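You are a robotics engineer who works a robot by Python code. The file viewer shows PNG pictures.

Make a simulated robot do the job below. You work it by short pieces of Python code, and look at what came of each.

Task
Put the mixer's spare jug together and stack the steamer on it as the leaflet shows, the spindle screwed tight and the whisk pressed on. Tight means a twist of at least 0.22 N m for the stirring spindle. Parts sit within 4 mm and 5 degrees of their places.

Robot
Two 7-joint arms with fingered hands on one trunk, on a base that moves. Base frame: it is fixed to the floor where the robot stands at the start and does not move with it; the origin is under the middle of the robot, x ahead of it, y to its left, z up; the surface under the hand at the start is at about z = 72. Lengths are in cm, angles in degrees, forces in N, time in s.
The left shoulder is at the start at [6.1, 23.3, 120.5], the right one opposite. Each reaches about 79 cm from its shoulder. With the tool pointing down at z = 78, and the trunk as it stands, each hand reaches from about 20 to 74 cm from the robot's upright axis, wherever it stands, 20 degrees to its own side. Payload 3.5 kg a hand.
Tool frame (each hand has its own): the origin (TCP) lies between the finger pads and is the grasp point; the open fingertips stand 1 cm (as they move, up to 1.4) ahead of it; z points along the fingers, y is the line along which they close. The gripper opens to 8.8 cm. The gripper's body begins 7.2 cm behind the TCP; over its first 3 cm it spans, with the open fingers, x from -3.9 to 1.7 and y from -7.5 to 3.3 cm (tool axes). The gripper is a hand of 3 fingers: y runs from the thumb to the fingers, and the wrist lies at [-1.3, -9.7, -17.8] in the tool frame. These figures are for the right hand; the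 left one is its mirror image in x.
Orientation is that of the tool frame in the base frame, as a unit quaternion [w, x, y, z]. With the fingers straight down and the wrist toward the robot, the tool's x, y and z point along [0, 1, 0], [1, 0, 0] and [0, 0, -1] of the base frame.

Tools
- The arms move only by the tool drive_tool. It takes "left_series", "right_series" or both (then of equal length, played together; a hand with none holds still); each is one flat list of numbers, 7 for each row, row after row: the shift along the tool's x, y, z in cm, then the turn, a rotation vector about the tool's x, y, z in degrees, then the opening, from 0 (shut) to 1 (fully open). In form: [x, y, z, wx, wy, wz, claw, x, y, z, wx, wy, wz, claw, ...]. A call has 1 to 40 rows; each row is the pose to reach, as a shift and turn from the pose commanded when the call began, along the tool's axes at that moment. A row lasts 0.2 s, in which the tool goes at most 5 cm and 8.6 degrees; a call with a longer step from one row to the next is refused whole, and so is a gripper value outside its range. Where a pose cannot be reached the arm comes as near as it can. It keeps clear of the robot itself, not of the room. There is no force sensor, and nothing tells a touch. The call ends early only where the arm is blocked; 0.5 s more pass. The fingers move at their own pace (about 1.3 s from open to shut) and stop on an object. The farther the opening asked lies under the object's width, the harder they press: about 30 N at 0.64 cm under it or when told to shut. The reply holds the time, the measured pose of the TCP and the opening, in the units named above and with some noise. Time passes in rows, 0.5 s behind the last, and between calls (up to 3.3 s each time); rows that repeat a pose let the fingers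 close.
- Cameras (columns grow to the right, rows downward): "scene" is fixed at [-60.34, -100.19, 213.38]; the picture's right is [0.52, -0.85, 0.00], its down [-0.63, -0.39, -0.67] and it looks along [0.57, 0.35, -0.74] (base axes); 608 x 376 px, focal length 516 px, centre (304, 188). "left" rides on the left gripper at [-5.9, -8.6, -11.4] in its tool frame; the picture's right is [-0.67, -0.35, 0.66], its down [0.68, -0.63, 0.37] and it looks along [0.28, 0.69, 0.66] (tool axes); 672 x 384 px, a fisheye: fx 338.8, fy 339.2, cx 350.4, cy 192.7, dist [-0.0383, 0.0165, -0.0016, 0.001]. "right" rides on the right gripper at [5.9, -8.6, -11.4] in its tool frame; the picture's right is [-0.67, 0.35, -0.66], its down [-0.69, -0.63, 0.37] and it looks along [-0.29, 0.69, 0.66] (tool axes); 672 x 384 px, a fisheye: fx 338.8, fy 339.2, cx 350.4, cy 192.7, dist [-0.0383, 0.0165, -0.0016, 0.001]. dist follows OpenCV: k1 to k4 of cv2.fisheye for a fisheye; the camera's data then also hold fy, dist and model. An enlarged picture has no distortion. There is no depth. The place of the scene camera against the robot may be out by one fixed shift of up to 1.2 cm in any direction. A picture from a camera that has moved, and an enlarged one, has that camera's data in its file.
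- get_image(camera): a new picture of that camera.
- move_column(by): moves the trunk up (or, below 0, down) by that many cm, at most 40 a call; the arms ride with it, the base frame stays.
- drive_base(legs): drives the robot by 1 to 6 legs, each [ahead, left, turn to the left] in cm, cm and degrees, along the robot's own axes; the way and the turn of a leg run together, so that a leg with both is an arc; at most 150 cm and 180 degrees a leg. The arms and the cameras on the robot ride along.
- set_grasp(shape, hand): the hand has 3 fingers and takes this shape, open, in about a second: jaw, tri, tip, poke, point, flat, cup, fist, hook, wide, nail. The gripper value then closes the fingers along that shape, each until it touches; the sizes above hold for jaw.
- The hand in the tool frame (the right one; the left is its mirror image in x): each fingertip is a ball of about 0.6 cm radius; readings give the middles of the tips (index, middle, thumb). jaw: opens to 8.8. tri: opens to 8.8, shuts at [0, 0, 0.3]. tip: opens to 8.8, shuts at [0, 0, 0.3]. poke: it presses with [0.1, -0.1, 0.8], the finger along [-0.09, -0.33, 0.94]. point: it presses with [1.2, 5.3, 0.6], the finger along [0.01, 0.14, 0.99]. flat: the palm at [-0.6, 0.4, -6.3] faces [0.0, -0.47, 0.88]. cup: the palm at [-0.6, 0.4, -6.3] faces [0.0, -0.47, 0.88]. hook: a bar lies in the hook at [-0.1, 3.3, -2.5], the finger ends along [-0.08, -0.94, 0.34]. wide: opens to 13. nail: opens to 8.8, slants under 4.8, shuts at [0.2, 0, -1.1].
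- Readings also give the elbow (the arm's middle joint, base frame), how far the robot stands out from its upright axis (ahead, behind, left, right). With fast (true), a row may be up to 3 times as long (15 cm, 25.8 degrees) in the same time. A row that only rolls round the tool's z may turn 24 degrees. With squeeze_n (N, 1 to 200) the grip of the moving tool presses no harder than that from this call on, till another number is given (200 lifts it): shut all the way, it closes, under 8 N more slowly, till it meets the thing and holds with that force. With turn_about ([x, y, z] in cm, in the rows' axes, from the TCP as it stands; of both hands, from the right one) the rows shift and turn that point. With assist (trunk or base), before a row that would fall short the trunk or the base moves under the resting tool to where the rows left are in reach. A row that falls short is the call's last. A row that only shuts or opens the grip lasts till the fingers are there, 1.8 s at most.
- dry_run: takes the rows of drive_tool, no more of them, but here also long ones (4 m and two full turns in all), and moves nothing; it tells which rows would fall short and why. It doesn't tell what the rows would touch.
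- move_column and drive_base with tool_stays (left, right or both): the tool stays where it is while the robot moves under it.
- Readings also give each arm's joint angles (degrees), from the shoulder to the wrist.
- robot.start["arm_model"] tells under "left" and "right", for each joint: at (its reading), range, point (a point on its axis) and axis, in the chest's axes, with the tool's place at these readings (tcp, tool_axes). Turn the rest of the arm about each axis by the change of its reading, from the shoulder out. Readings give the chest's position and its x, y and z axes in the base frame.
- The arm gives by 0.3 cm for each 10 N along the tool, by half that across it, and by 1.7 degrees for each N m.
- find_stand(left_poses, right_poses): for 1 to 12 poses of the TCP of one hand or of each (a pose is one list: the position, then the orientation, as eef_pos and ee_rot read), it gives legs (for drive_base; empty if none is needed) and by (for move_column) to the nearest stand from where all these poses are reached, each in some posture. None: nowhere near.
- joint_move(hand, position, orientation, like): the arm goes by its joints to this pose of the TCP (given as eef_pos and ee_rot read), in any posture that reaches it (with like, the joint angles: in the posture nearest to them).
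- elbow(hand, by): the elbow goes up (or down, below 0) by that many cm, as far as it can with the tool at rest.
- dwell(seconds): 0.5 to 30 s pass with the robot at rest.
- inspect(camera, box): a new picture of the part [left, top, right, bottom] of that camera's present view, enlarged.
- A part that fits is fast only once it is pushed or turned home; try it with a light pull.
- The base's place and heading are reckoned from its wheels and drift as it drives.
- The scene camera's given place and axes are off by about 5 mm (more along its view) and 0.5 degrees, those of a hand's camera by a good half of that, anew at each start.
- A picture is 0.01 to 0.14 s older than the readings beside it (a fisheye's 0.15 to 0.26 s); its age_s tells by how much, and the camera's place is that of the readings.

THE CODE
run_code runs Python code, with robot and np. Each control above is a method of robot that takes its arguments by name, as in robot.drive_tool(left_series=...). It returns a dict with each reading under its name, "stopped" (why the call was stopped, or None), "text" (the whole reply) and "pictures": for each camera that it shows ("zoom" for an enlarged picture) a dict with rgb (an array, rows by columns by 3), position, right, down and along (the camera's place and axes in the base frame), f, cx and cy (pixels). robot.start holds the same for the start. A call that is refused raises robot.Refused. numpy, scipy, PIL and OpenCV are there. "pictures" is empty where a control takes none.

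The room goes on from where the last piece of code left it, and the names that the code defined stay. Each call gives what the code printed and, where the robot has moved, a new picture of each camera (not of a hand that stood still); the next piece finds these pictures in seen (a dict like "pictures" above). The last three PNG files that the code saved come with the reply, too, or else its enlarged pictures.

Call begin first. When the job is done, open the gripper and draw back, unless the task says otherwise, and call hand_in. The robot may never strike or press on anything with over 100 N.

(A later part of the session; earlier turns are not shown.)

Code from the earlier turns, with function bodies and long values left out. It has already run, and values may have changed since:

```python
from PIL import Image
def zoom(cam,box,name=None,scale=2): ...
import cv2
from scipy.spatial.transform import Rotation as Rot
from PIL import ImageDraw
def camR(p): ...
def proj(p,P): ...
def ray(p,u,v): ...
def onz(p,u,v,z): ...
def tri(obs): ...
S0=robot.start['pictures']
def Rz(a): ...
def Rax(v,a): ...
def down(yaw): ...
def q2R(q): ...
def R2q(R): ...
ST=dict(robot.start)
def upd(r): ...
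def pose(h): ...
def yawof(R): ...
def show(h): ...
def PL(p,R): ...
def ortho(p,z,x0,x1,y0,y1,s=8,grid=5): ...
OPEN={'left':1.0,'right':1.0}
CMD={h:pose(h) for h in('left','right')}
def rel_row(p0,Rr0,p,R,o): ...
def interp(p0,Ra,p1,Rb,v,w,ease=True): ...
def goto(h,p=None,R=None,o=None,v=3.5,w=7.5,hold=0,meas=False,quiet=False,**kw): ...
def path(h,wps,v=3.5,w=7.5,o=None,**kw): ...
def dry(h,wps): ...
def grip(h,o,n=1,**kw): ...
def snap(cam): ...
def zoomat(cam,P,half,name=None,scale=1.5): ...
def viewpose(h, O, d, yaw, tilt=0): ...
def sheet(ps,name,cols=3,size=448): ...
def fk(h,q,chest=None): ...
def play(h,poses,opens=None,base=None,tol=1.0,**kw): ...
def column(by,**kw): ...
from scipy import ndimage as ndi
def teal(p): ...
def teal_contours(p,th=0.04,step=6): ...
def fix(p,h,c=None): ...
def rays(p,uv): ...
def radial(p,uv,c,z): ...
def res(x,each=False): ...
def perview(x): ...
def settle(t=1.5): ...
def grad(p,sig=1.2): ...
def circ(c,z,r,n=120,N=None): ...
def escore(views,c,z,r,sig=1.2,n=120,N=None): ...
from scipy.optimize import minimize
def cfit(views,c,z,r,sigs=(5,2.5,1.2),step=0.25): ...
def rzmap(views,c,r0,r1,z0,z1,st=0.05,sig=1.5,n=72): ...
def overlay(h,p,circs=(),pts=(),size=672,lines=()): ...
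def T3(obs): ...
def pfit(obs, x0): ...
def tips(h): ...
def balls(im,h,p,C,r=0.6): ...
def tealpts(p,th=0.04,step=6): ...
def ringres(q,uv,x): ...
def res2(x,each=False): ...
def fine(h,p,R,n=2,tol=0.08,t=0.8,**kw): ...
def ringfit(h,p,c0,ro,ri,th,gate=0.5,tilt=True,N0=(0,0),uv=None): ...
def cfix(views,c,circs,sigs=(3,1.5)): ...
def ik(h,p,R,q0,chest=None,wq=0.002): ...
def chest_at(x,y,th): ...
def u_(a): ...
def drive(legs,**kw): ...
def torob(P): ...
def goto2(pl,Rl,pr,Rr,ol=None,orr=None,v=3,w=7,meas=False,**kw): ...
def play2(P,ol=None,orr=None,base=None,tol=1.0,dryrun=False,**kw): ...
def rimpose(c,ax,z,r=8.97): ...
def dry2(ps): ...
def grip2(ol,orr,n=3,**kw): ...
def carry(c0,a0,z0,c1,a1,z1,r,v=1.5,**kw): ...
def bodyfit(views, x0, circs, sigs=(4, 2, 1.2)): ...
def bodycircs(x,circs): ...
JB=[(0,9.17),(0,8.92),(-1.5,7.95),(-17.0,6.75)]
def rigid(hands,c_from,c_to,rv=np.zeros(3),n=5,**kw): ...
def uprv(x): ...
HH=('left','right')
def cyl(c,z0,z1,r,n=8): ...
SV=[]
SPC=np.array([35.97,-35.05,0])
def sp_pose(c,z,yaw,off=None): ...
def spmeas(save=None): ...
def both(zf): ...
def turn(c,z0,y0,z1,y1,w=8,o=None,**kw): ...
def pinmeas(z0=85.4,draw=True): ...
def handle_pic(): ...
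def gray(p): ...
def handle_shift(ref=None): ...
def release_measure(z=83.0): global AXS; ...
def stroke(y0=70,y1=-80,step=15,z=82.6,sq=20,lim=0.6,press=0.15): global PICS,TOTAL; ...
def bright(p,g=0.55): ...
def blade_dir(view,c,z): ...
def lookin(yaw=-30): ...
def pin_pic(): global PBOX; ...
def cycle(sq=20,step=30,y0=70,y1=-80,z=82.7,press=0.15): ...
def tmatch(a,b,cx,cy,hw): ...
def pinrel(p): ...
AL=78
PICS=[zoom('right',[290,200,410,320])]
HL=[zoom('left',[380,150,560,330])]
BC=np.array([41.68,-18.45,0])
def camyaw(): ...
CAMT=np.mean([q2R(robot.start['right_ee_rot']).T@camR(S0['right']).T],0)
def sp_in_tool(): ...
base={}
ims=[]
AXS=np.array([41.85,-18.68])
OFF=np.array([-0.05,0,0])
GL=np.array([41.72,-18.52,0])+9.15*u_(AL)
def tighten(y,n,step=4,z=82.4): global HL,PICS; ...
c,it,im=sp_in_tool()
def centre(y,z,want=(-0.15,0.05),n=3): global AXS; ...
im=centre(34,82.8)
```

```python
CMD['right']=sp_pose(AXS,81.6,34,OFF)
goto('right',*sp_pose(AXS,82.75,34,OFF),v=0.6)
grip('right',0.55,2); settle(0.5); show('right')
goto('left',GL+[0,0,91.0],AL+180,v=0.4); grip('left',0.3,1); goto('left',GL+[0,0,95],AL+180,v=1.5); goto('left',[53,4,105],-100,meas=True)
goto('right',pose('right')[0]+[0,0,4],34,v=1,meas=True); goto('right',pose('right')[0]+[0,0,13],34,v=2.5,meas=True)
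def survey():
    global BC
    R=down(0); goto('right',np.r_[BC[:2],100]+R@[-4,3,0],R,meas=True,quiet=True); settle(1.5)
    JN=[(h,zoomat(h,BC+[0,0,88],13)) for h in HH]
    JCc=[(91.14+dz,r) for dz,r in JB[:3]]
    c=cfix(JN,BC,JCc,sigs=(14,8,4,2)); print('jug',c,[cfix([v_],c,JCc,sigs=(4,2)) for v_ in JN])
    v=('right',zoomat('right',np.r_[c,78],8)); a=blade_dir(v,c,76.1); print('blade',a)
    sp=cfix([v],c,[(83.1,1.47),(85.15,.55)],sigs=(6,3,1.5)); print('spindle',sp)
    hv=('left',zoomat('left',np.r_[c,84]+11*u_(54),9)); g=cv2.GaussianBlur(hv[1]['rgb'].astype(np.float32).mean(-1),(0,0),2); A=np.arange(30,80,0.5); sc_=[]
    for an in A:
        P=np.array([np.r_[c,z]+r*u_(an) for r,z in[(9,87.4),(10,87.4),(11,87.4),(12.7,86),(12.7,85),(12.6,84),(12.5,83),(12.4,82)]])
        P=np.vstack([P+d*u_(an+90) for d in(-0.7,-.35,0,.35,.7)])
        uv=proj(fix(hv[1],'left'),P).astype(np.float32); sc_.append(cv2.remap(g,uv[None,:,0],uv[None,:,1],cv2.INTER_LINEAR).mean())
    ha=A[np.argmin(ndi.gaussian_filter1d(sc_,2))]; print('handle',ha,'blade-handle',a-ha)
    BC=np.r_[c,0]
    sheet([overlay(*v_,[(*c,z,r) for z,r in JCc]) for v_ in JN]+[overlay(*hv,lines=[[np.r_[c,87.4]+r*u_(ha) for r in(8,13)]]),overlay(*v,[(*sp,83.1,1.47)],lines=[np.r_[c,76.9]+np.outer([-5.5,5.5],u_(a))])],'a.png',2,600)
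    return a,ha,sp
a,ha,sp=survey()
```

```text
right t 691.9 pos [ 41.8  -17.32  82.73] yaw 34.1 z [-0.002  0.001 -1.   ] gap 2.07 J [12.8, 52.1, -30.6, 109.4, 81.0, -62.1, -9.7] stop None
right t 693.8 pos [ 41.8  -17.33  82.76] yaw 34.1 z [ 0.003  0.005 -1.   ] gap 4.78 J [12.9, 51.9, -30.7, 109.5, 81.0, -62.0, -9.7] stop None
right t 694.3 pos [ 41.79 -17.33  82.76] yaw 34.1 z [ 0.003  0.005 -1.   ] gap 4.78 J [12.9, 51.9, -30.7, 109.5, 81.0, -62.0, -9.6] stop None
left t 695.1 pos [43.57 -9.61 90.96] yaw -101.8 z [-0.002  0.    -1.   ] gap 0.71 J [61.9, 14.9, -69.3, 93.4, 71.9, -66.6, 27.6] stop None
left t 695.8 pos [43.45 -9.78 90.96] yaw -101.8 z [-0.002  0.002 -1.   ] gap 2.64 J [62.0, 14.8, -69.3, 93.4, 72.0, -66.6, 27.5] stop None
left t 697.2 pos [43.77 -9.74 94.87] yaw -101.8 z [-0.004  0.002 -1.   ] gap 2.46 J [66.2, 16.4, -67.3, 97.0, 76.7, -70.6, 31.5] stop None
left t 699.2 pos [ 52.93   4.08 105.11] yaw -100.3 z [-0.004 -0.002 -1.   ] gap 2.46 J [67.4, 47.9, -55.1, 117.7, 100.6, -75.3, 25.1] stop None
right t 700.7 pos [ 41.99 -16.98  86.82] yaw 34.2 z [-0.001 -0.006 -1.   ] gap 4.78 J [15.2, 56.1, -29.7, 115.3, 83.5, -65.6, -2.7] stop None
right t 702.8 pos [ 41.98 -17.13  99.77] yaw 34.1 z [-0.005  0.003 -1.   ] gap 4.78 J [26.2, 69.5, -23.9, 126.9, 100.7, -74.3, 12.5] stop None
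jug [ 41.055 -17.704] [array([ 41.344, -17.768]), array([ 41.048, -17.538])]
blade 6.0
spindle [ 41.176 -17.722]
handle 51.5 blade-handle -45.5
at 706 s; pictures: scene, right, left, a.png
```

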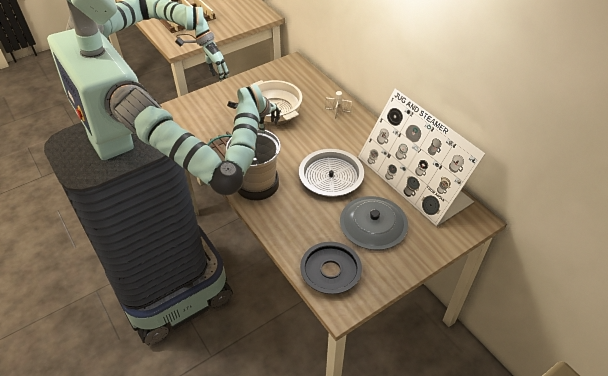

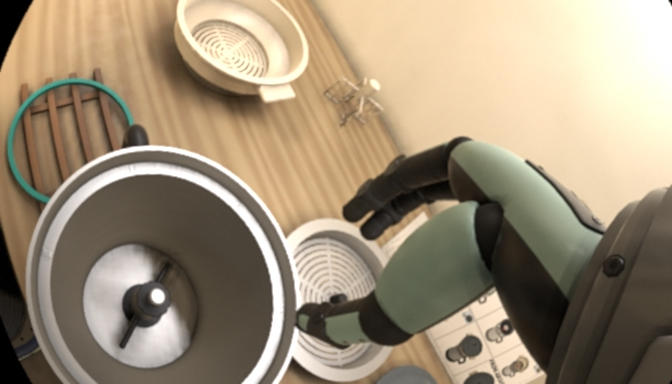

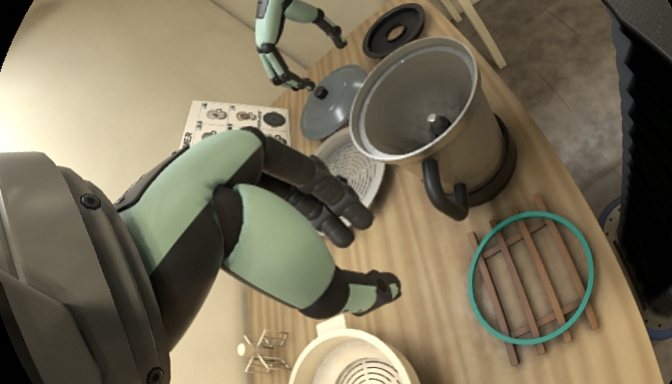

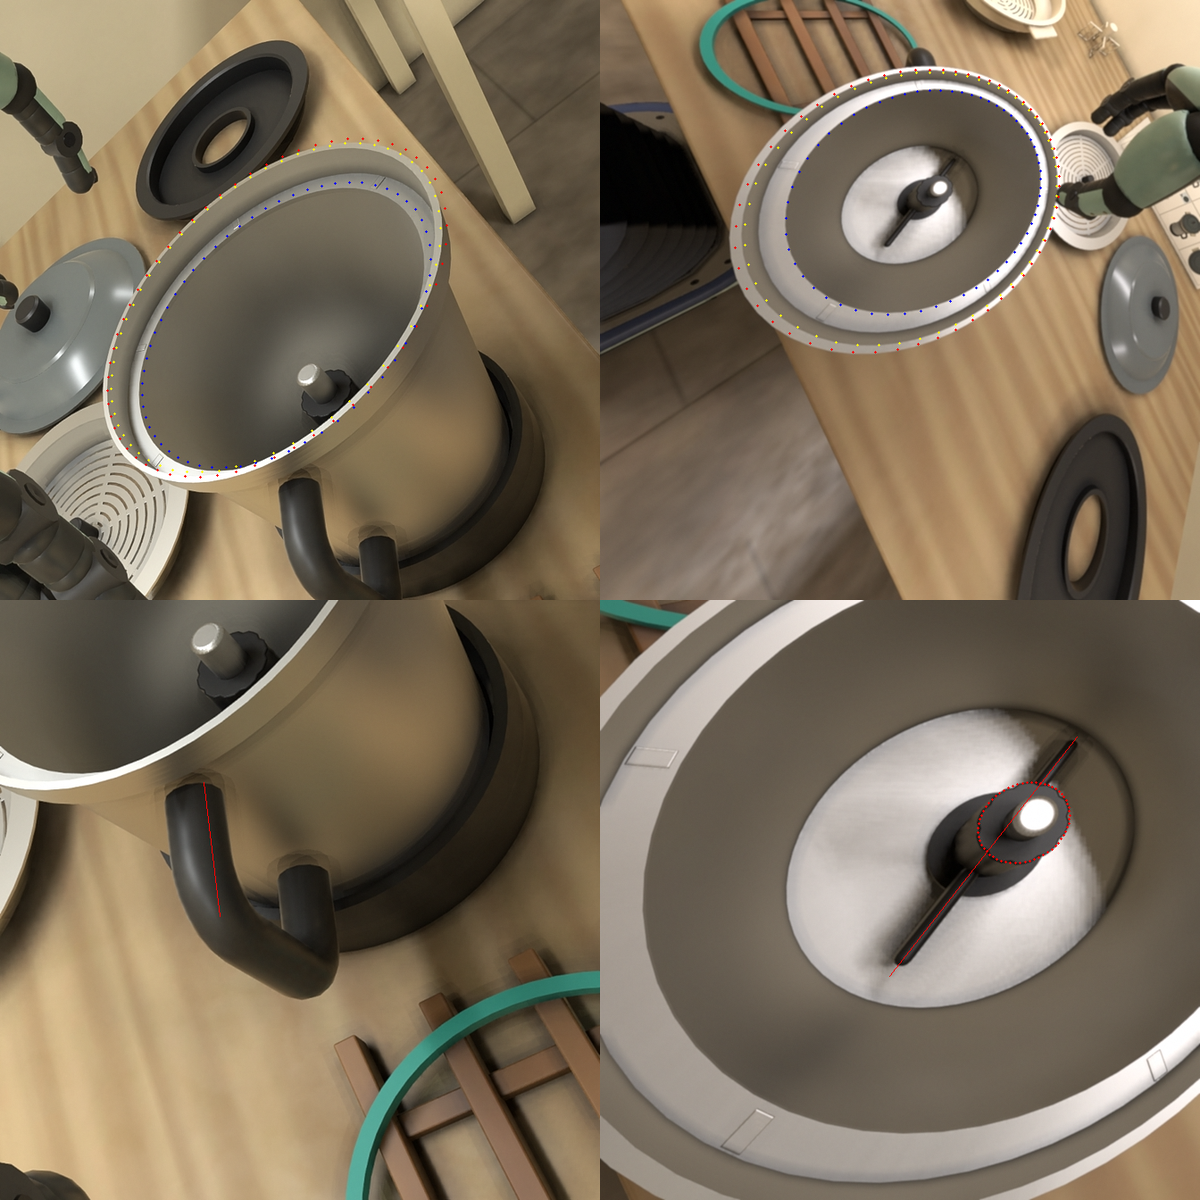

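```python
BC=np.array([41.17,-17.7,0]); AXS=np.array([41.25,-17.78]); OFF=np.array([-0.1,0,0])
goto('right',*sp_pose(AXS,94,25,OFF),v=2.5,quiet=True,o=0.5,meas=True); goto('right',*sp_pose(AXS,82.6,25,OFF),v=2,quiet=True,meas=True); turn(AXS,82.6,25,82.5,20,w=4)
GL=BC+9.15*u_(AL)
goto('left',GL+[0,0,100],AL+180,meas=True,o=0.2,quiet=True); goto('left',GL+[0,0,93],AL+180,meas=True,v=2,quiet=True); settle(1)
goto('left',GL+[0,0,91.2],AL+180,meas=True,v=0.8,quiet=True); grip('left',0.1,1)
goto('left',GL+[0,0,90.3],AL+180,v=0.3); settle(0.7); show('left'); show('right')
def sp_in_tool(g=None):
    pr=zoom('right',[300,195,420,315]); pt,Rt=pose('right'); best=None; V_=[('right',pr)]
    g=pt+Rt@[-0.15,0,0] if g is None else g
    for dx in np.arange(-0.9,0.91,0.15):
        for dy in np.arange(-0.9,0.91,0.15):
            c=g[:2]+[dx,dy]; e=escore(V_,c,83.1,1.47,3,60)+0.6*escore(V_,c,83.1,0.72,3,60)+0.6*escore(V_,c,85.1,0.55,3,60)
            if best is None or e>best[0]: best=(e,c)
    c=best[1]
    o=minimize(lambda c:-(escore(V_,c,83.1,1.47,2)+0.6*escore(V_,c,83.1,0.72,2)+0.6*escore(V_,c,85.1,0.55,2)),c,method='Nelder-Mead',options=dict(initial_simplex=np.vstack([c,c+np.eye(2)*0.05]),xatol=0.003)); c=o.x
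    q=dict(pr); q['rgb']=np.array(bright(pr))
    return c,Rt.T@(np.r_[c,83.1]-pt),overlay('right',q,[(*c,83.1,1.47),(*c,85.1,.55),(*c,83.1,.72)])
c,it,im=sp_in_tool(); print(c,it); im.save('a.png')
```

```text
left t 717.4 pos [43.24 -8.63 91.15] yaw -101.9 z [-0.004 -0.004 -1.   ] gap 0.75 J [62.0, 16.7, -69.9, 96.8, 71.6, -66.9, 29.6] stop None
left t 719.1 pos [43.11 -8.71 90.61] yaw -101.9 z [-0.005 -0.006 -1.   ] gap 0.99 J [61.3, 16.4, -70.2, 96.3, 70.6, -66.1, 29.1] stop None
left t 719.8 pos [43.   -8.71 90.64] yaw -102.1 z [-0.005 -0.008 -1.   ] gap 0.88 J [61.3, 16.4, -70.2, 96.3, 70.6, -66.1, 29.1] stop None
right t 719.8 pos [ 41.16 -17.55  82.59] yaw 20.0 z [-0.005  0.003 -1.   ] gap 4.39 J [9.7, 53.4, -31.5, 114.2, 66.0, -58.2, 10.8] stop None
[ 41.123 -17.789] [-0.21  -0.118 -0.511]
at 720 s; pictures: scene, right, left, a.png
```

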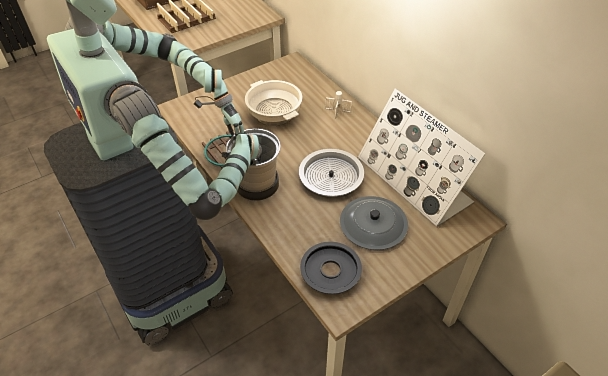

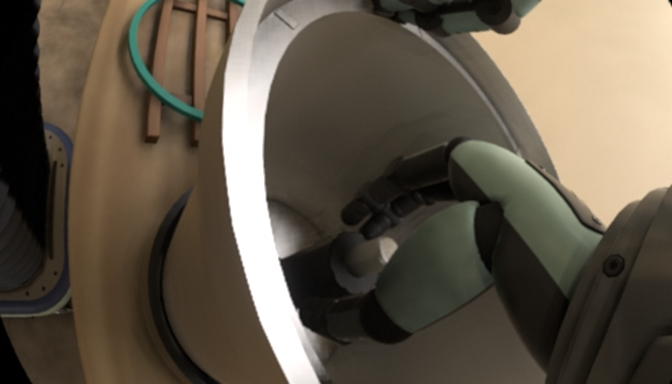

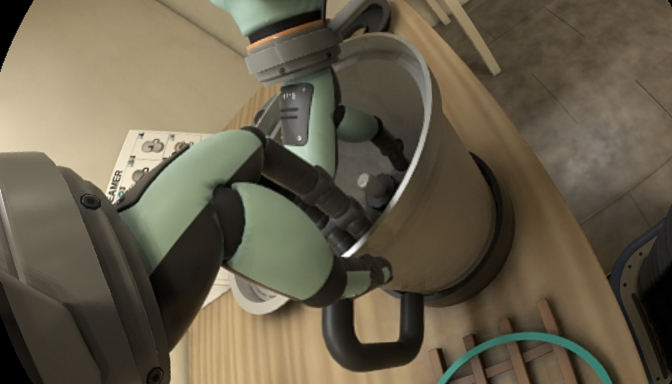

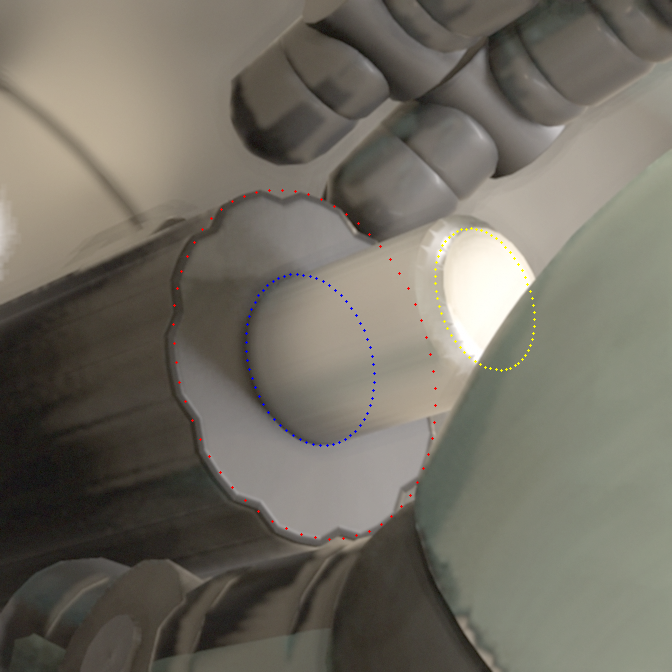

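```python
def flute(c):
    pr=zoom('right',[300,195,420,315]); q=fix(pr,'right'); g=cv2.GaussianBlur(np.log(pr['rgb'].astype(np.float32).mean(-1)+8),(0,0),1.5)
    yw=yawof(pose('right')[1]); A=yw+145+np.arange(-75,75,1.)
    rs=np.arange(1.2,1.7,0.01); re=[]
    for an in A:
        uv=proj(q,np.r_[c,83.1]+np.outer(rs,u_(an))).astype(np.float32); pf=cv2.remap(g,uv[None,:,0],uv[None,:,1],cv2.INTER_LINEAR)[0]
        re.append(rs[np.argmin(np.gradient(ndi.gaussian_filter1d(pf,1.5)))])
    re=np.array(re); re-=np.polyval(np.polyfit(A-A.mean(),re,3),A-A.mean()); re=np.clip(re,-.08,.08)
    f=np.mean(re*np.exp(1j*np.radians(A)*12)); return round(float(np.degrees(np.angle(f))/12),1),round(float(abs(f)),3)
def tighten(y,n,step=3,z=82.5):
    global PICS
    ft0=np.array(ST['right_fingertips']); c,it,im=sp_in_tool(); PICS=[im]; print('start lag %.2f'%(camyaw()-y),it[:2],ft0[:,0],ST['right_finger_gap'],'flute',flute(c))
    for i in range(n):
        turn(AXS,z,y,z,y-step,w=4); y-=step; settle(0.5)
        pt,Rt=pose('right'); ft=np.array(ST['right_fingertips']); lag=camyaw()-y; c,it,im=sp_in_tool(); PICS.append(im)
        print(' yaw',y,'lag %.2f'%lag,'in tool',it[:2],'tipx',ft[:,0],'gap',ST['right_finger_gap'],'flute',flute(c),'dp',(pt-CMD['right'][0])[:2])
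        if np.abs(ft-ft0)[:,0].max()>0.6 or ST['right_finger_gap']<1.45 or lag>1.3 or abs(it[0]+0.15)>0.5: print('stop'); break
    return y
print('flute',flute(c))
AXS=AXS+(down(20)@[-0.06,-0.12,0])[:2]
goto('right',*sp_pose(AXS,82.5,20,OFF),quiet=True); settle(0.5); print('lag',camyaw()-20)
play('right',[CMD['right']],[0.36]); grip('right',0.12,4,squeeze_n=28); settle(0.5)
y=tighten(20,7)
grip('right',0.5,2); settle(0.7); c,it,im=sp_in_tool(); print('open: lag %.2f'%(camyaw()-y),it,flute(c))
sheet(PICS,'a.png',4,336)
```

```text
flute (0.8, 0.007)
lag -0.04962845952553607
right t 723.8 pos [ 41.01 -17.6   82.47] yaw 20.0 z [-0.005  0.003 -1.   ] gap 1.67 J [9.4, 53.6, -31.4, 114.3, 66.0, -57.9, 10.5] stop None
start lag -0.05 [-0.38   0.296] [ 1.03 -0.94 -0.06] 1.65 flute (-0.7, 0.011)
 yaw 17 lag -0.02 in tool [ 0.782 -0.168] tipx [ 0.54 -0.8   0.87] gap 1.04 flute (14.2, 0.006) dp [0.141 0.422]
stop
right t 728.0 pos [ 41.13 -17.56  82.62] yaw 16.8 z [ 0.001  0.004 -1.   ] gap 4.34 J [8.5, 52.4, -30.6, 115.4, 62.4, -59.2, 15.2] stop None
open: lag -0.13 [-0.583 -0.129 -0.483] (0.9, 0.007)
at 729 s; pictures: scene, right, a.png
```

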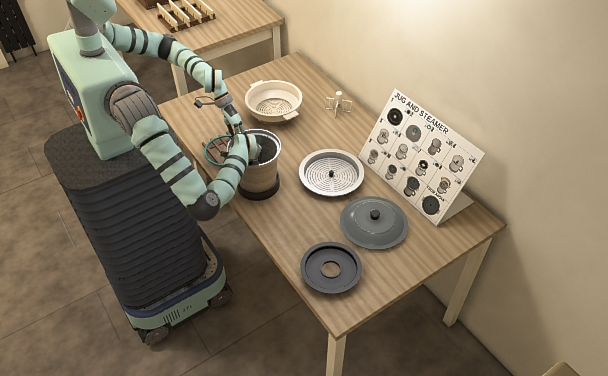

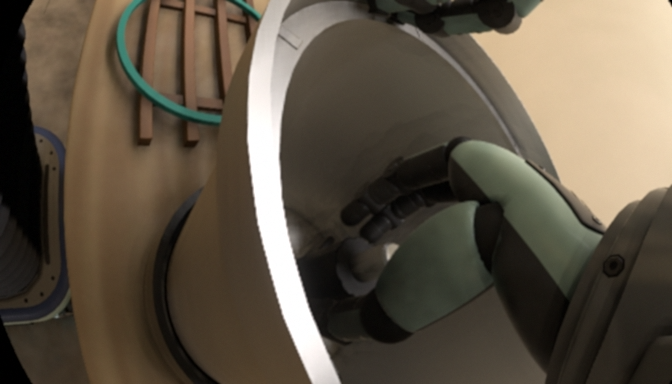

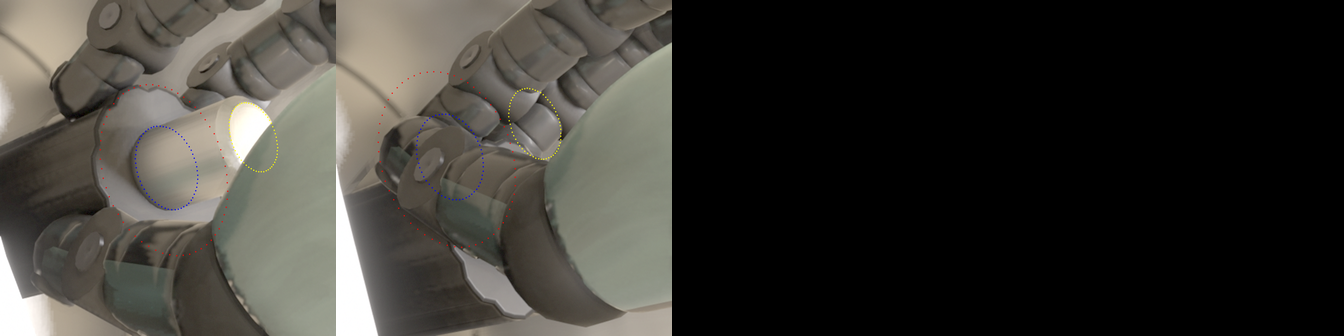

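```python
goto('right',CMD['right'][0]+[0,0,4],CMD['right'][1],v=1,quiet=True); goto('right',CMD['right'][0]+[0,0,13],CMD['right'][1],v=2.5)
goto('left',GL+[0,0,91.0],AL+180,v=0.4,quiet=True); grip('left',0.3,1); goto('left',GL+[0,0,95],AL+180,v=1.5,quiet=True); goto('left',[53,4,105],-100,meas=True)
a,ha,sp=survey()
for sh in('point','flat'):
    r=upd(robot.set_grasp(shape=sh,hand='right')); OPEN['right']=1.0; settle(1); print(sh,ST['right_fingertips'])
CMD['right']=pose('right'); show('right')
```

```text
right t 732.5 pos [ 41.08 -17.76  99.66] yaw 16.8 z [ 0.001  0.002 -1.   ] gap 4.35 J [21.3, 69.6, -21.1, 133.2, 86.5, -75.9, 35.8] stop None
left t 734.0 pos [43.05 -8.58 91.01] yaw -102.2 z [-0.002 -0.002 -1.   ] gap 2.69 J [61.8, 16.6, -70.2, 96.8, 71.2, -66.8, 29.7] stop None
left t 737.4 pos [ 53.13   3.85 105.04] yaw -100.3 z [ 0.002  0.002 -1.   ] gap 2.73 J [68.5, 48.0, -56.1, 117.1, 100.8, -74.7, 24.9] stop None
jug [ 41.32  -18.055] [array([ 41.41 , -18.086]), array([ 41.28, -18.06])]
blade 7.5
spindle [ 41.382 -18.187]
handle 54.5 blade-handle -47.0
point [[1.15, 4.85, 0.2], [-0.75, -0.6, -4.82], [1.49, 2.63, -2.23]]
flat [[0.99, 8.1, -2.08], [-0.79, 8.9, -1.53], [3.2, 4.81, -3.97]]
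right t 744.9 pos [ 44.04 -21.79  99.9 ] yaw 0.2 z [ 0.003 -0.003 -1.   ] gap 0.0 J [24.9, 67.5, -22.2, 127.8, 79.7, -81.1, 51.5] stop None
at 745 s; pictures: scene, right, left, a.png
```

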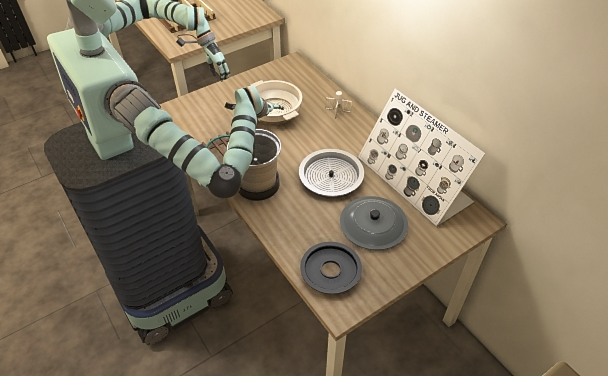

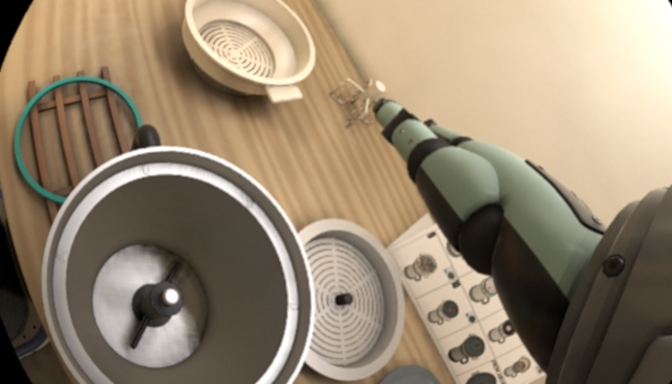

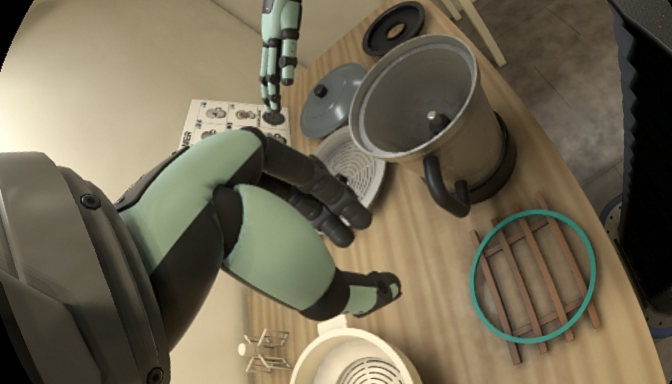

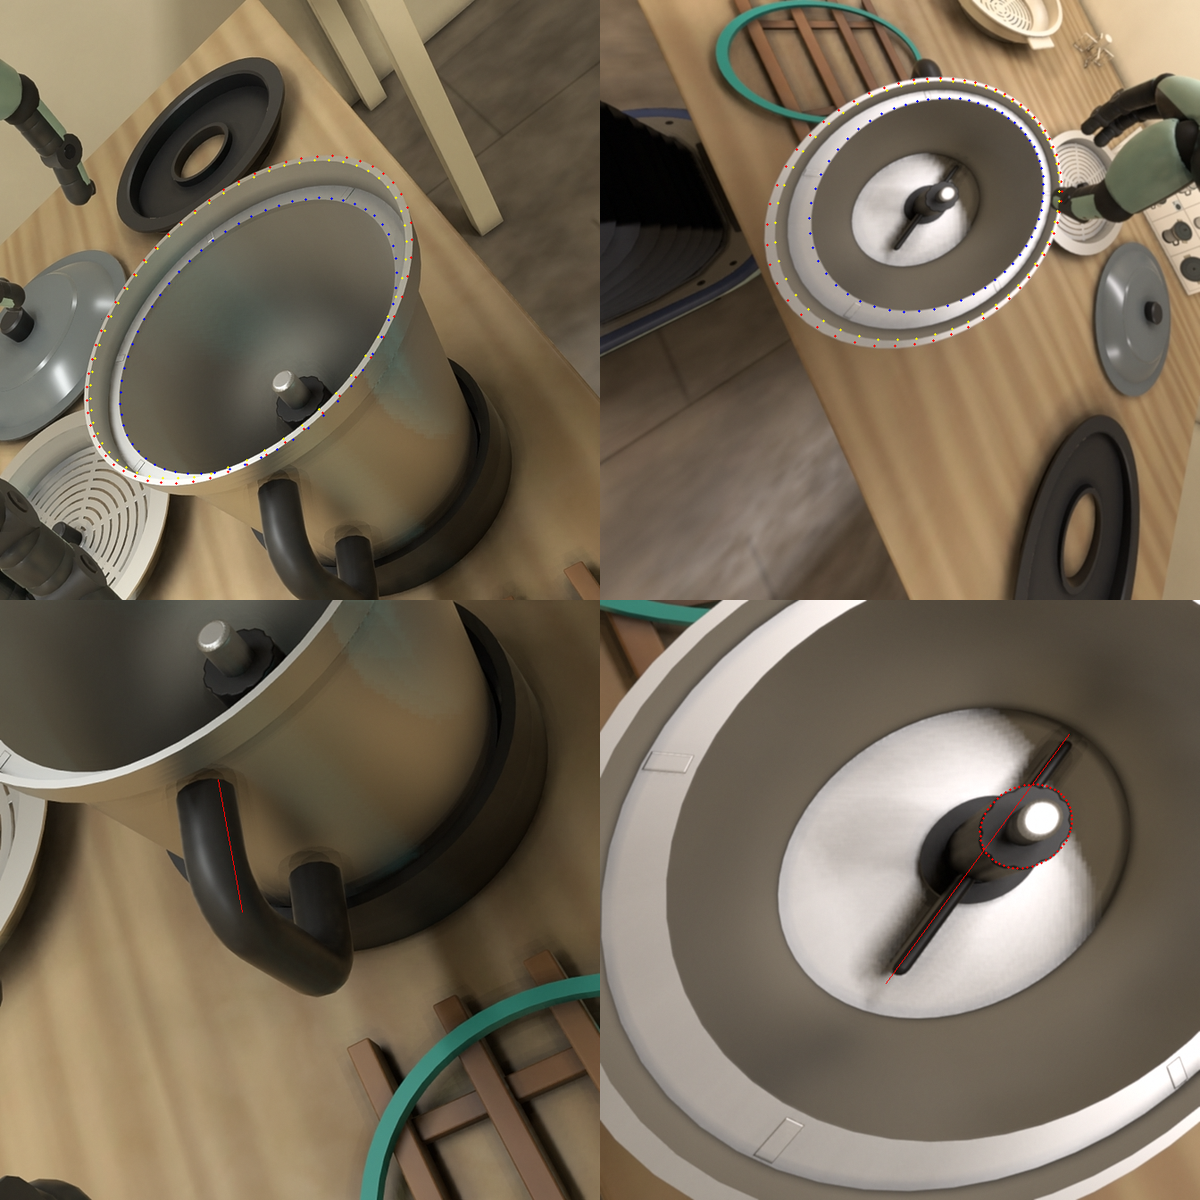

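```python
A_=np.array([0,0.882,0.471]); P_=np.array([0,-0.471,0.882]); TIP=np.array([-0.79,8.9,-1.53])
def hand_ortho(p,h,plane,off=0,s=24):
    pt,Rt=pose('right'); q=fix(p,h)
    ds=np.arange(27,-2,-1/s); ws=np.arange(-11,11,1/s); D,W=np.meshgrid(ds,ws,indexing='ij')
    ax,other=((np.array([1.,0,0]),P_) if plane=='x' else (P_,np.array([1.,0,0])))
    T=TIP-D.reshape(-1,1)*A_+W.reshape(-1,1)*ax+off*other
    uv=proj(q,pt+T@Rt.T).astype(np.float32)
    im=Image.fromarray(cv2.remap(np.ascontiguousarray(p['rgb']),uv[:,0].reshape(D.shape),uv[:,1].reshape(D.shape),cv2.INTER_CUBIC)); d=ImageDraw.Draw(im,'RGBA')
    for v in range(-2,27,2): d.line([(0,(27-v)*s),(im.width,(27-v)*s)],fill=(0,0,255,70)); d.text((2,(27-v)*s),str(v),fill=(255,0,0,255))
    for v in range(-10,11,2): d.line([((v+11)*s,0),((v+11)*s,im.height)],fill=(0,0,255,70)); d.text(((v+11)*s+2,2),str(v),fill=(255,0,0,255))
    return im
goto('right',[42,-24,102],-24,meas=True)
pt,Rt=pose('right'); ctr=pt+Rt@(TIP-11*A_)
pl,Rl=viewpose('left',ctr,40,-114,-62); print(pl); dry('left',[(pl,Rl)])
goto('left',pl,Rl,meas=True); settle(1.5)
p1=zoomat('left',ctr,17); i1=hand_ortho(p1,'left','p',0.5)
goto('right',[42,-26,102],60,meas=True); settle(1.5)
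pt,Rt=pose('right'); ctr=pt+Rt@(TIP-11*A_)
p2=zoomat('left',ctr,17); i2=hand_ortho(p2,'left','x',-1.2)
sheet([i1,i2],'a.png',2,696)
```

```text
right t 746.4 pos [ 42.2  -23.83 101.96] yaw -24.3 z [ 0.001  0.01  -1.   ] gap 0.0 J [26.7, 72.6, -22.9, 134.0, 77.1, -95.0, 86.0] stop None
[ 57.788  -3.369 111.73 ]
every row is in reach
left fingertips at the last pose, as now bent (base frame): [[56.9, -4.4, 113.5], [58.1, -5.0, 113.3], [58.2, -2.8, 110.0]]
left t 748.9 pos [ 57.84  -3.4  111.88] yaw -114.1 z [-0.355 -0.81  -0.467] gap 2.74 J [40.5, 22.5, -21.6, 90.3, 138.2, -63.3, -50.6] stop None
right t 753.8 pos [ 41.98 -25.84 101.91] yaw 59.9 z [ 0.003 -0.005 -1.   ] gap 0.0 J [31.4, 68.4, -18.5, 102.9, 134.2, -97.2, -25.3] stop None
at 755 s; pictures: scene, right, left, a.png
```

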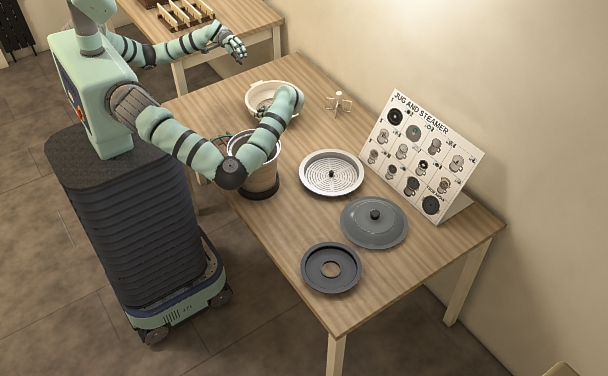

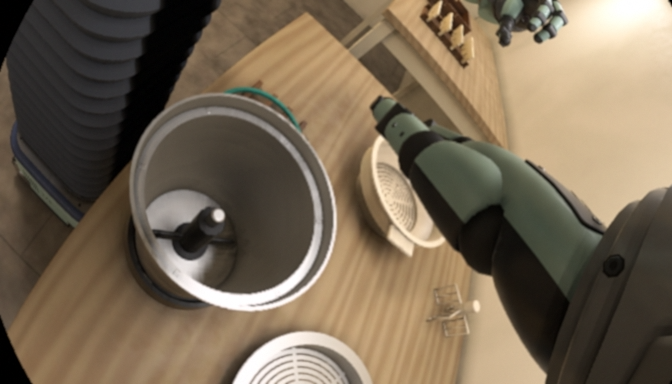

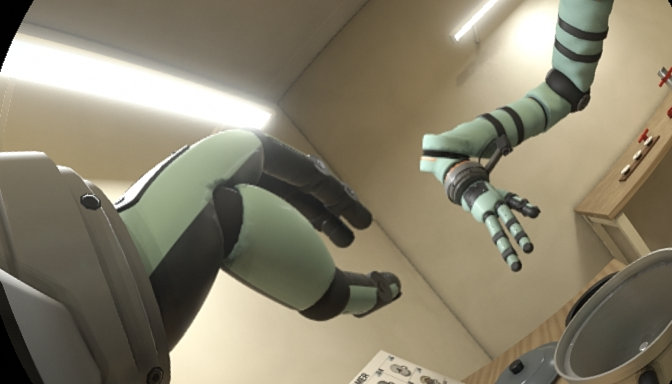

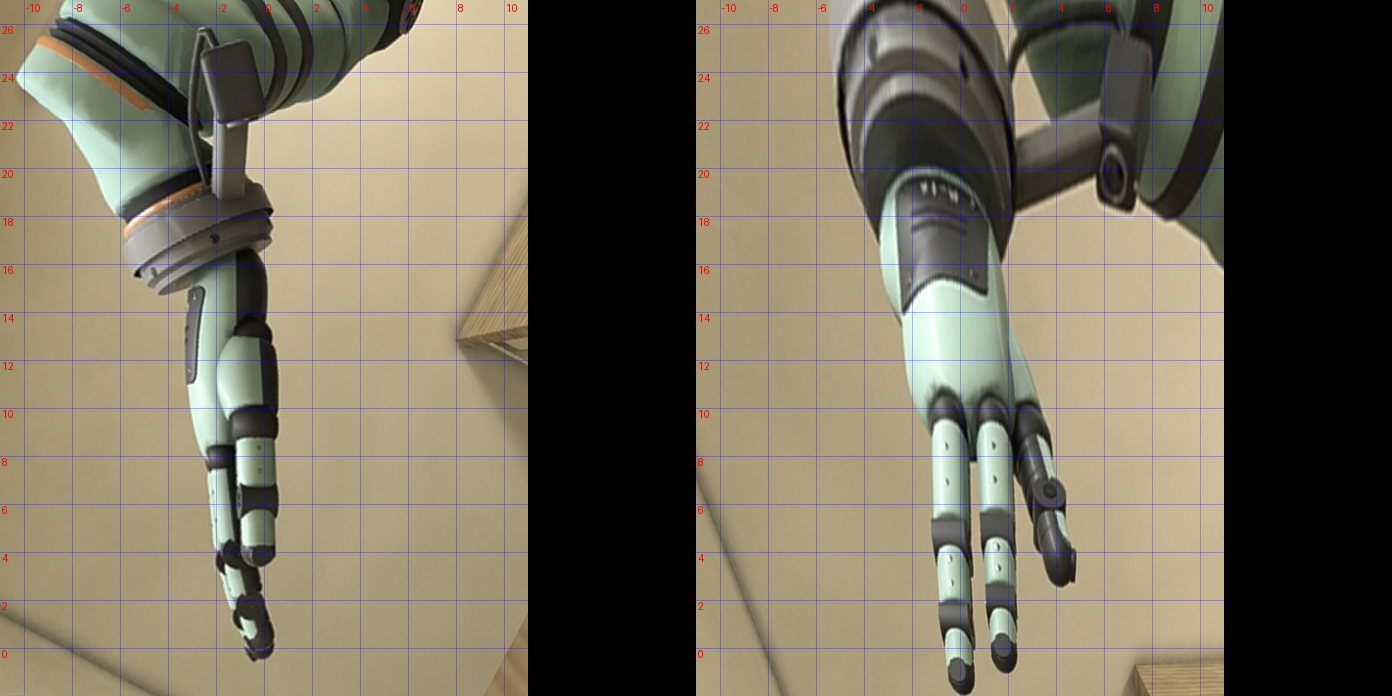

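```python
def seg(a,b,r0,r1,n): return [(*(np.array(a)+(np.array(b)-np.array(a))*t),r0+(r1-r0)*t) for t in np.linspace(0,1,n)]
HS=seg((0,0,0),(-0.3,4,-1.3),.62,.8,6)+seg((-0.3,4,-1.3),(-0.6,8.5,-1.8),.8,.85,6)+seg((1.78,.96,-.1),(1.5,4.3,-1.2),.62,.8,5)+seg((1.5,4.3,-1.2),(1.4,8.5,-1.8),.8,.85,6)
HS+=seg((3.99,4.76,-.23),(3.6,7,-.3),.75,.9,4)+seg((3.6,7,-.3),(2.8,10,-.4),.8,1.0,4)+seg((2.8,10,-.4),(1.8,12.3,-.7),1.1,1.3,3)
for xx in(-1.1,0,0.9): HS+=seg((xx,9.5,-1.6),(xx-0.7*(xx<0),14,-1.7),1.35,1.6,5)+seg((xx-0.7*(xx<0),14,-1.7),(xx-.5,16,-1.7),1.6,1.6,2)
for an in np.arange(0,360,30):
    c_,s_=np.cos(np.radians(an)),np.sin(np.radians(an)); HS+=[(-0.7+2.4*c_,16.7+2.4*s_*0.4,-2.6+2.4*s_*0.92,1.0)]
HS+=[(-0.5,24,-5.6,4.8),(-0.6,20.5,-4,3.3),(6.7,20.3,-0.7,1.3),(4,20,-1.3,1)]
HS=np.array(HS); HT=TIP+np.outer(HS[:,0],[1,0,0])-np.outer(HS[:,1],A_)+np.outer(HS[:,2],P_); HR=HS[:,3]
def clear(tip,R,c):
    P=tip+(HT-TIP)@R.T; r=np.hypot(P[:,0]-c[0],P[:,1]-c[1]); z=P[:,2]
    wall=np.where(z<89.65,6.6+(z-74.4)/15.25*1.35-r,np.minimum(np.hypot(np.maximum(7.95-r,0),z-89.65),np.hypot(np.maximum(8.9-r,0),np.maximum(z-91.15,0))))-HR
    sp=np.minimum(np.hypot(np.maximum(r-1.5,0),np.maximum(z-83.1,0)),np.hypot(np.maximum(r-0.72,0),np.maximum(z-85.15,0)))-HR
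    return wall.min(),sp.min()
RV=Rax([1,0,0],61.9)
def flatR(yaw,tx,ty): return Rot.from_rotvec(np.radians([tx,ty,0])).as_matrix()@down(yaw)@RV
BC=np.array([41.35,-18.12,0]); BA=8.0
for ba in(BA,BA+180):
    tip=BC+4.5*u_(ba)+1.1*u_(ba+90)+[0,0,76.2]; push=u_(ba-90); print('blade',ba)
    for yaw in range(-180,180,20):
        best=None
        for tx in range(-20,21,2):
            for ty in range(-20,21,2):
                R=flatR(yaw,tx,ty); w,s_=clear(tip,R,BC); m=min(w,s_)
                if best is None or m>best[0]: best=(m,tx,ty,R)
        m,tx,ty,R=best
        if m>0.4:
            q,e=ik('right',tip-R@TIP,R,np.array([40,70,-30,90,90,-90,0.]))
            print(yaw,tx,ty,'clear %.2f'%m,'push: x %.2f palm %.2f'%(push@R[:,0],push@(R@P_)),np.round(q),round(e,2))
```

```text
blade 8.0
-180 4 6 clear 1.13 push: x 0.99 palm 0.13 [  41.   51.  -62.  102.   69.  -70. -125.] 0.0
-160 -10 -2 clear 0.88 push: x 0.96 palm -0.21 [  49.   54.  -79.  110.   52.  -64. -128.] 0.0
-140 -14 -10 clear 0.74 push: x 0.81 palm -0.53 [   1.  -14.    4.  111.   36. -102.  136.] 0.0
-40 14 -20 clear 0.43 push: x -0.63 palm -0.75 [ 33.  53. -50.  91. 113. -85.  64.] 0.0
-20 14 -20 clear 0.70 push: x -0.85 palm -0.49 [ 34.  52. -51.  92. 107. -91.  53.] 0.0
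0 14 -16 clear 1.07 push: x -0.97 palm -0.17 [ 38.  49. -54.  91. 105. -99.  44.] 0.0
20 10 -14 clear 1.36 push: x -0.97 palm 0.19 [  40.   47.  -56.   95.   96. -107.   38.] 0.0
40 4 -16 clear 1.51 push: x -0.85 palm 0.53 [  38.   45.  -57.  102.   82. -113.   31.] 0.0
60 0 -18 clear 1.37 push: x -0.61 palm 0.79 [  35.   44.  -59.  107.   68. -116.   20.] 0.0
80 -2 -18 clear 0.66 push: x -0.30 palm 0.95 [  35.   44.  -62.  110.   57. -113.    4.] 0.0
140 12 6 clear 0.58 push: x 0.66 palm 0.72 [ 41.  48. -59.  98.  71. -84. -82.] 0.0
160 14 8 clear 0.97 push: x 0.86 palm 0.44 [  38.   49.  -55.   96.   76.  -76. -112.] 0.0
blade 188.0
-180 -14 16 clear 1.07 push: x -0.97 palm -0.17 [  42.   54.  -72.  112.   65.  -93. -107.] 0.0
-160 -10 14 clear 1.36 push: x -0.97 palm 0.19 [  38.   58.  -65.  112.   72.  -81. -138.] 0.0
-140 -4 16 clear 1.51 push: x -0.85 palm 0.53 [  96.   46. -145.  104.  112.  -12.  170.] 0.03
-120 0 18 clear 1.37 push: x -0.61 palm 0.79 [ 41.  58. -62.  96. 110. -82. 160.] 0.0
-100 2 18 clear 0.66 push: x -0.30 palm 0.95 [ 46.  57. -69.  89. 124. -86. 137.] 0.0
-40 -12 -6 clear 0.58 push: x 0.66 palm 0.72 [  36.   58.  -61.  109.   99. -102.  104.] 0.0
-20 -14 -8 clear 0.97 push: x 0.86 palm 0.44 [  38.   55.  -65.  110.   97. -111.   95.] 0.0
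0 -4 -6 clear 1.13 push: x 0.99 palm 0.13 [  41.   57.  -65.  106.  103. -112.   70.] 0.0
20 10 2 clear 0.88 push: x 0.96 palm -0.21 [  44.   55.  -65.   94.  113. -115.   39.] 0.0
40 14 10 clear 0.74 push: x 0.81 palm -0.53 [  47.   50.  -66.   87.  114. -122.   20.] 0.0
140 -14 20 clear 0.43 push: x -0.63 palm -0.75 [  44.   45.  -73.  105.   73. -120.  -57.] 0.0
160 -14 20 clear 0.70 push: x -0.85 palm -0.49 [  44.   49.  -73.  108.   70. -107.  -82.] 0.0
at 755 s; pictures: none, as the robot has not moved
```

```python
goto('left',[55,8,106],-100,meas=True)
ba=BA+180; push=u_(ba-90)
best=None
for yaw in(-115,-118,-121):
    for tx in range(-8,9,1):
        for ty in range(10,24,1):
            R=flatR(yaw,tx,ty); m=min(min(clear(BC+4.5*u_(ba)+g*u_(ba+90)+[0,0,z],R,BC)) for g in(1.9,0.9,-0.6) for z in(76.2,79))
            if best is None or m>best[0]: best=(m,yaw,tx,ty,R)
    print(best[:4])
RF=best[4]
def fpose(tip,R=None):
    R=RF if R is None else R
    return np.asarray(tip,float)-R@TIP,R
T0=BC+4.5*u_(ba)+1.9*u_(ba+90)
print([np.round(clear(T0+[0,0,z],RF,BC),2) for z in(94,90,86,82,78,76.2)])
way=[fpose([44,-24,98],down(0)@Rax([1,0,0],30)),fpose([42,-23,96],flatR(-40,0,0)),fpose([39,-22,95],flatR(-80,0,8)),fpose(T0+[0,0,95]),fpose(T0+[0,0,85]),fpose(T0+[0,0,76.2]),fpose(T0+2.5*push+[0,0,76.2])]
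dry('right',way)
```

```text
left t 758.7 pos [ 54.85   7.94 105.84] yaw -100.2 z [-0.002  0.    -1.   ] gap 2.74 J [65.4, 56.1, -52.8, 120.3, 106.1, -73.9, 19.3] stop None
(-0.004837269660529664, -115, 4, 22)
(0.08847850290648185, -118, 4, 20)
(0.18869714497228463, -121, 3, 22)
[array([4.3 , 9.16]), array([2.47, 5.65]), array([2.05, 3.16]), array([1.7, 2.2]), array([1.33, 2.2 ]), array([0.32, 2.2 ])]
every row is in reach
right fingertips at the last pose, as now bent (base frame): [[38.5, -19.3, 76.5], [36.6, -18.2, 76.3], [41.8, -20.7, 79.3]]
at 759 s; pictures: scene, left
```

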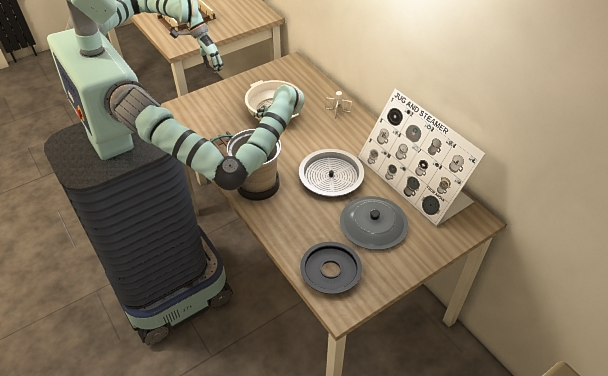

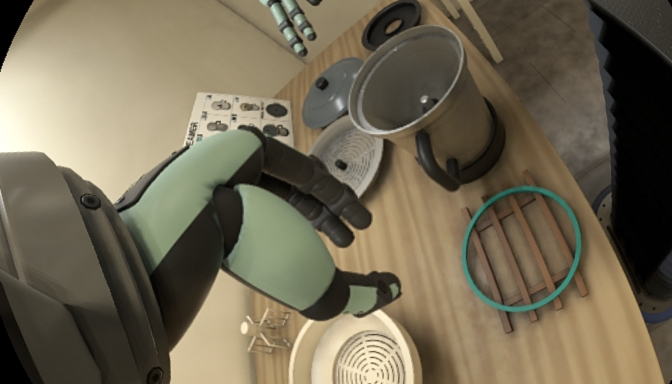

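```python
RF0=flatR(-120,0,18); TP0=4.5*u_(ba)+1.1*u_(ba+90)
def swing(a,z):
    # a: degrees clockwise about the jug's axis from the nominal just-not-touching pose
    M=Rz(-a); return fpose(BC+M@TP0+[0,0,z],M@RF0)
print([np.round(clear(BC+TP0+[0,0,z],RF0,BC),2) for z in(94,90,86,82,78,76.2)])
way=[fpose([44,-24,98],down(0)@Rax([1,0,0],30)),fpose([42,-23,96],flatR(-40,0,0)),fpose([39,-22,95],flatR(-80,0,8)),swing(-12,95),swing(-12,85),swing(-12,76.2),swing(0,76.2),swing(10,76.2),swing(20,76.2),swing(30,76.2)]
dry('right',way)
path('right',way[:4],v=2.5,w=6); settle(1.5); show('right'); print(tips('right'),ST['right_elbow'])
```

```text
[array([4.51, 9.06]), array([2.72, 5.48]), array([2.37, 2.66]), array([2.02, 1.61]), array([1.67, 1.51]), array([1.37, 1.38])]
every row is in reach
right fingertips at the last pose, as now bent (base frame): [[37.7, -19.2, 76.7], [36.6, -17.5, 76.3], [39.8, -21.9, 79.8]]
right t 768.3 pos [ 41.86 -15.03 100.66] yaw -117.0 z [ 0.11   0.8   -0.589] gap 0.0 J [71.3, 75.6, -74.7, 113.1, 137.6, -91.5, 162.0] stop None
right t 769.8 pos [ 41.86 -15.04 100.67] yaw -116.9 z [ 0.109  0.801 -0.589] gap 0.0 J [71.3, 75.6, -74.7, 113.0, 137.6, -91.6, 161.9] stop None
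[[ 39.299 -21.131  95.449]
 [ 37.419 -20.53   94.986]
 [ 42.663 -21.652  98.502]] [16.4, -34.57, 125.71]
at 770 s; pictures: scene, right
```

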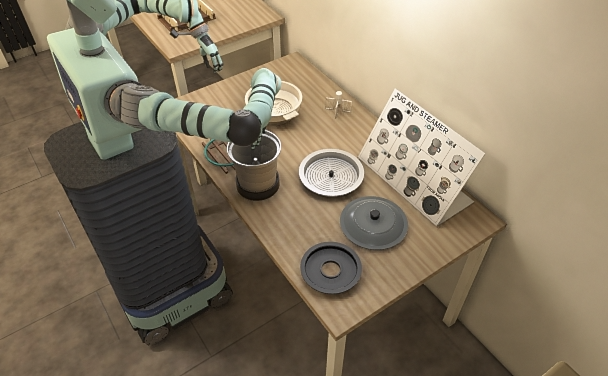

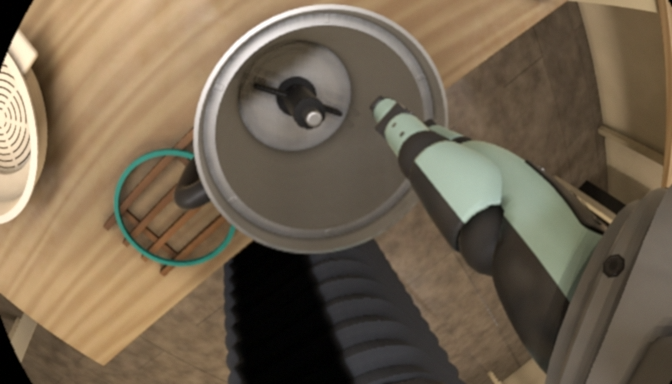

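```python
for nm,a_,b_ in[('top',(291,896-672),(854-672,976-672)),('bottom',(272,924-672),(840-672,1000-672))]:
    X,e=T3([(SV[0],*a_),(SV[1],*b_)]); print(nm,X,e,'r',np.hypot(*(X[:2]-SPC[:2])),'in jug z',X[2]+83.1-80.45)
goto('right',*swing(-12,86),v=1.5,meas=True); goto('right',*swing(-12,79.5),v=1); settle(1); print(tips('right'),ST['right_fingertips'])
pr=zoomat('right',BC+[0,0,78],8); pl_=zoomat('left',BC+[0,0,90],14)
sp=cfix([('right',pr)],BC,[(83.1,1.47),(85.15,.55)],sigs=(6,3,1.5)); print(sp, blade_dir(('right',pr),sp,76.1))
sheet([balls(overlay('right',pr,[(*sp,83.1,1.47)]),'right',pr,tips('right')),pl_],'a.png',2,672)
```

```text
top [ 34.373 -30.33   74.469] [0.0, 0.0] r 4.9830171004386425 in jug z 77.11857532385993
bottom [ 34.409 -30.202  72.193] [0.04, 0.04] r 5.093096762137126 in jug z 74.84324304784421
right t 771.8 pos [ 42.03 -15.27  91.73] yaw -117.2 z [ 0.11   0.804 -0.585] gap 0.0 J [61.4, 69.0, -75.8, 106.9, 126.0, -84.3, 156.1] stop None
right t 773.9 pos [ 41.92 -15.52  85.25] yaw -117.3 z [ 0.111  0.803 -0.585] gap 0.0 J [55.4, 63.2, -77.2, 99.6, 119.0, -79.1, 150.7] stop None
[[ 39.332 -21.553  80.034]
 [ 37.453 -20.943  79.579]
 [ 42.703 -22.103  83.073]] [[0.99, 8.1, -2.08], [-0.79, 8.9, -1.53], [3.41, 4.69, -3.93]]
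[ 41.098 -18.101] 7.5
at 775 s; pictures: scene, right, a.png
```

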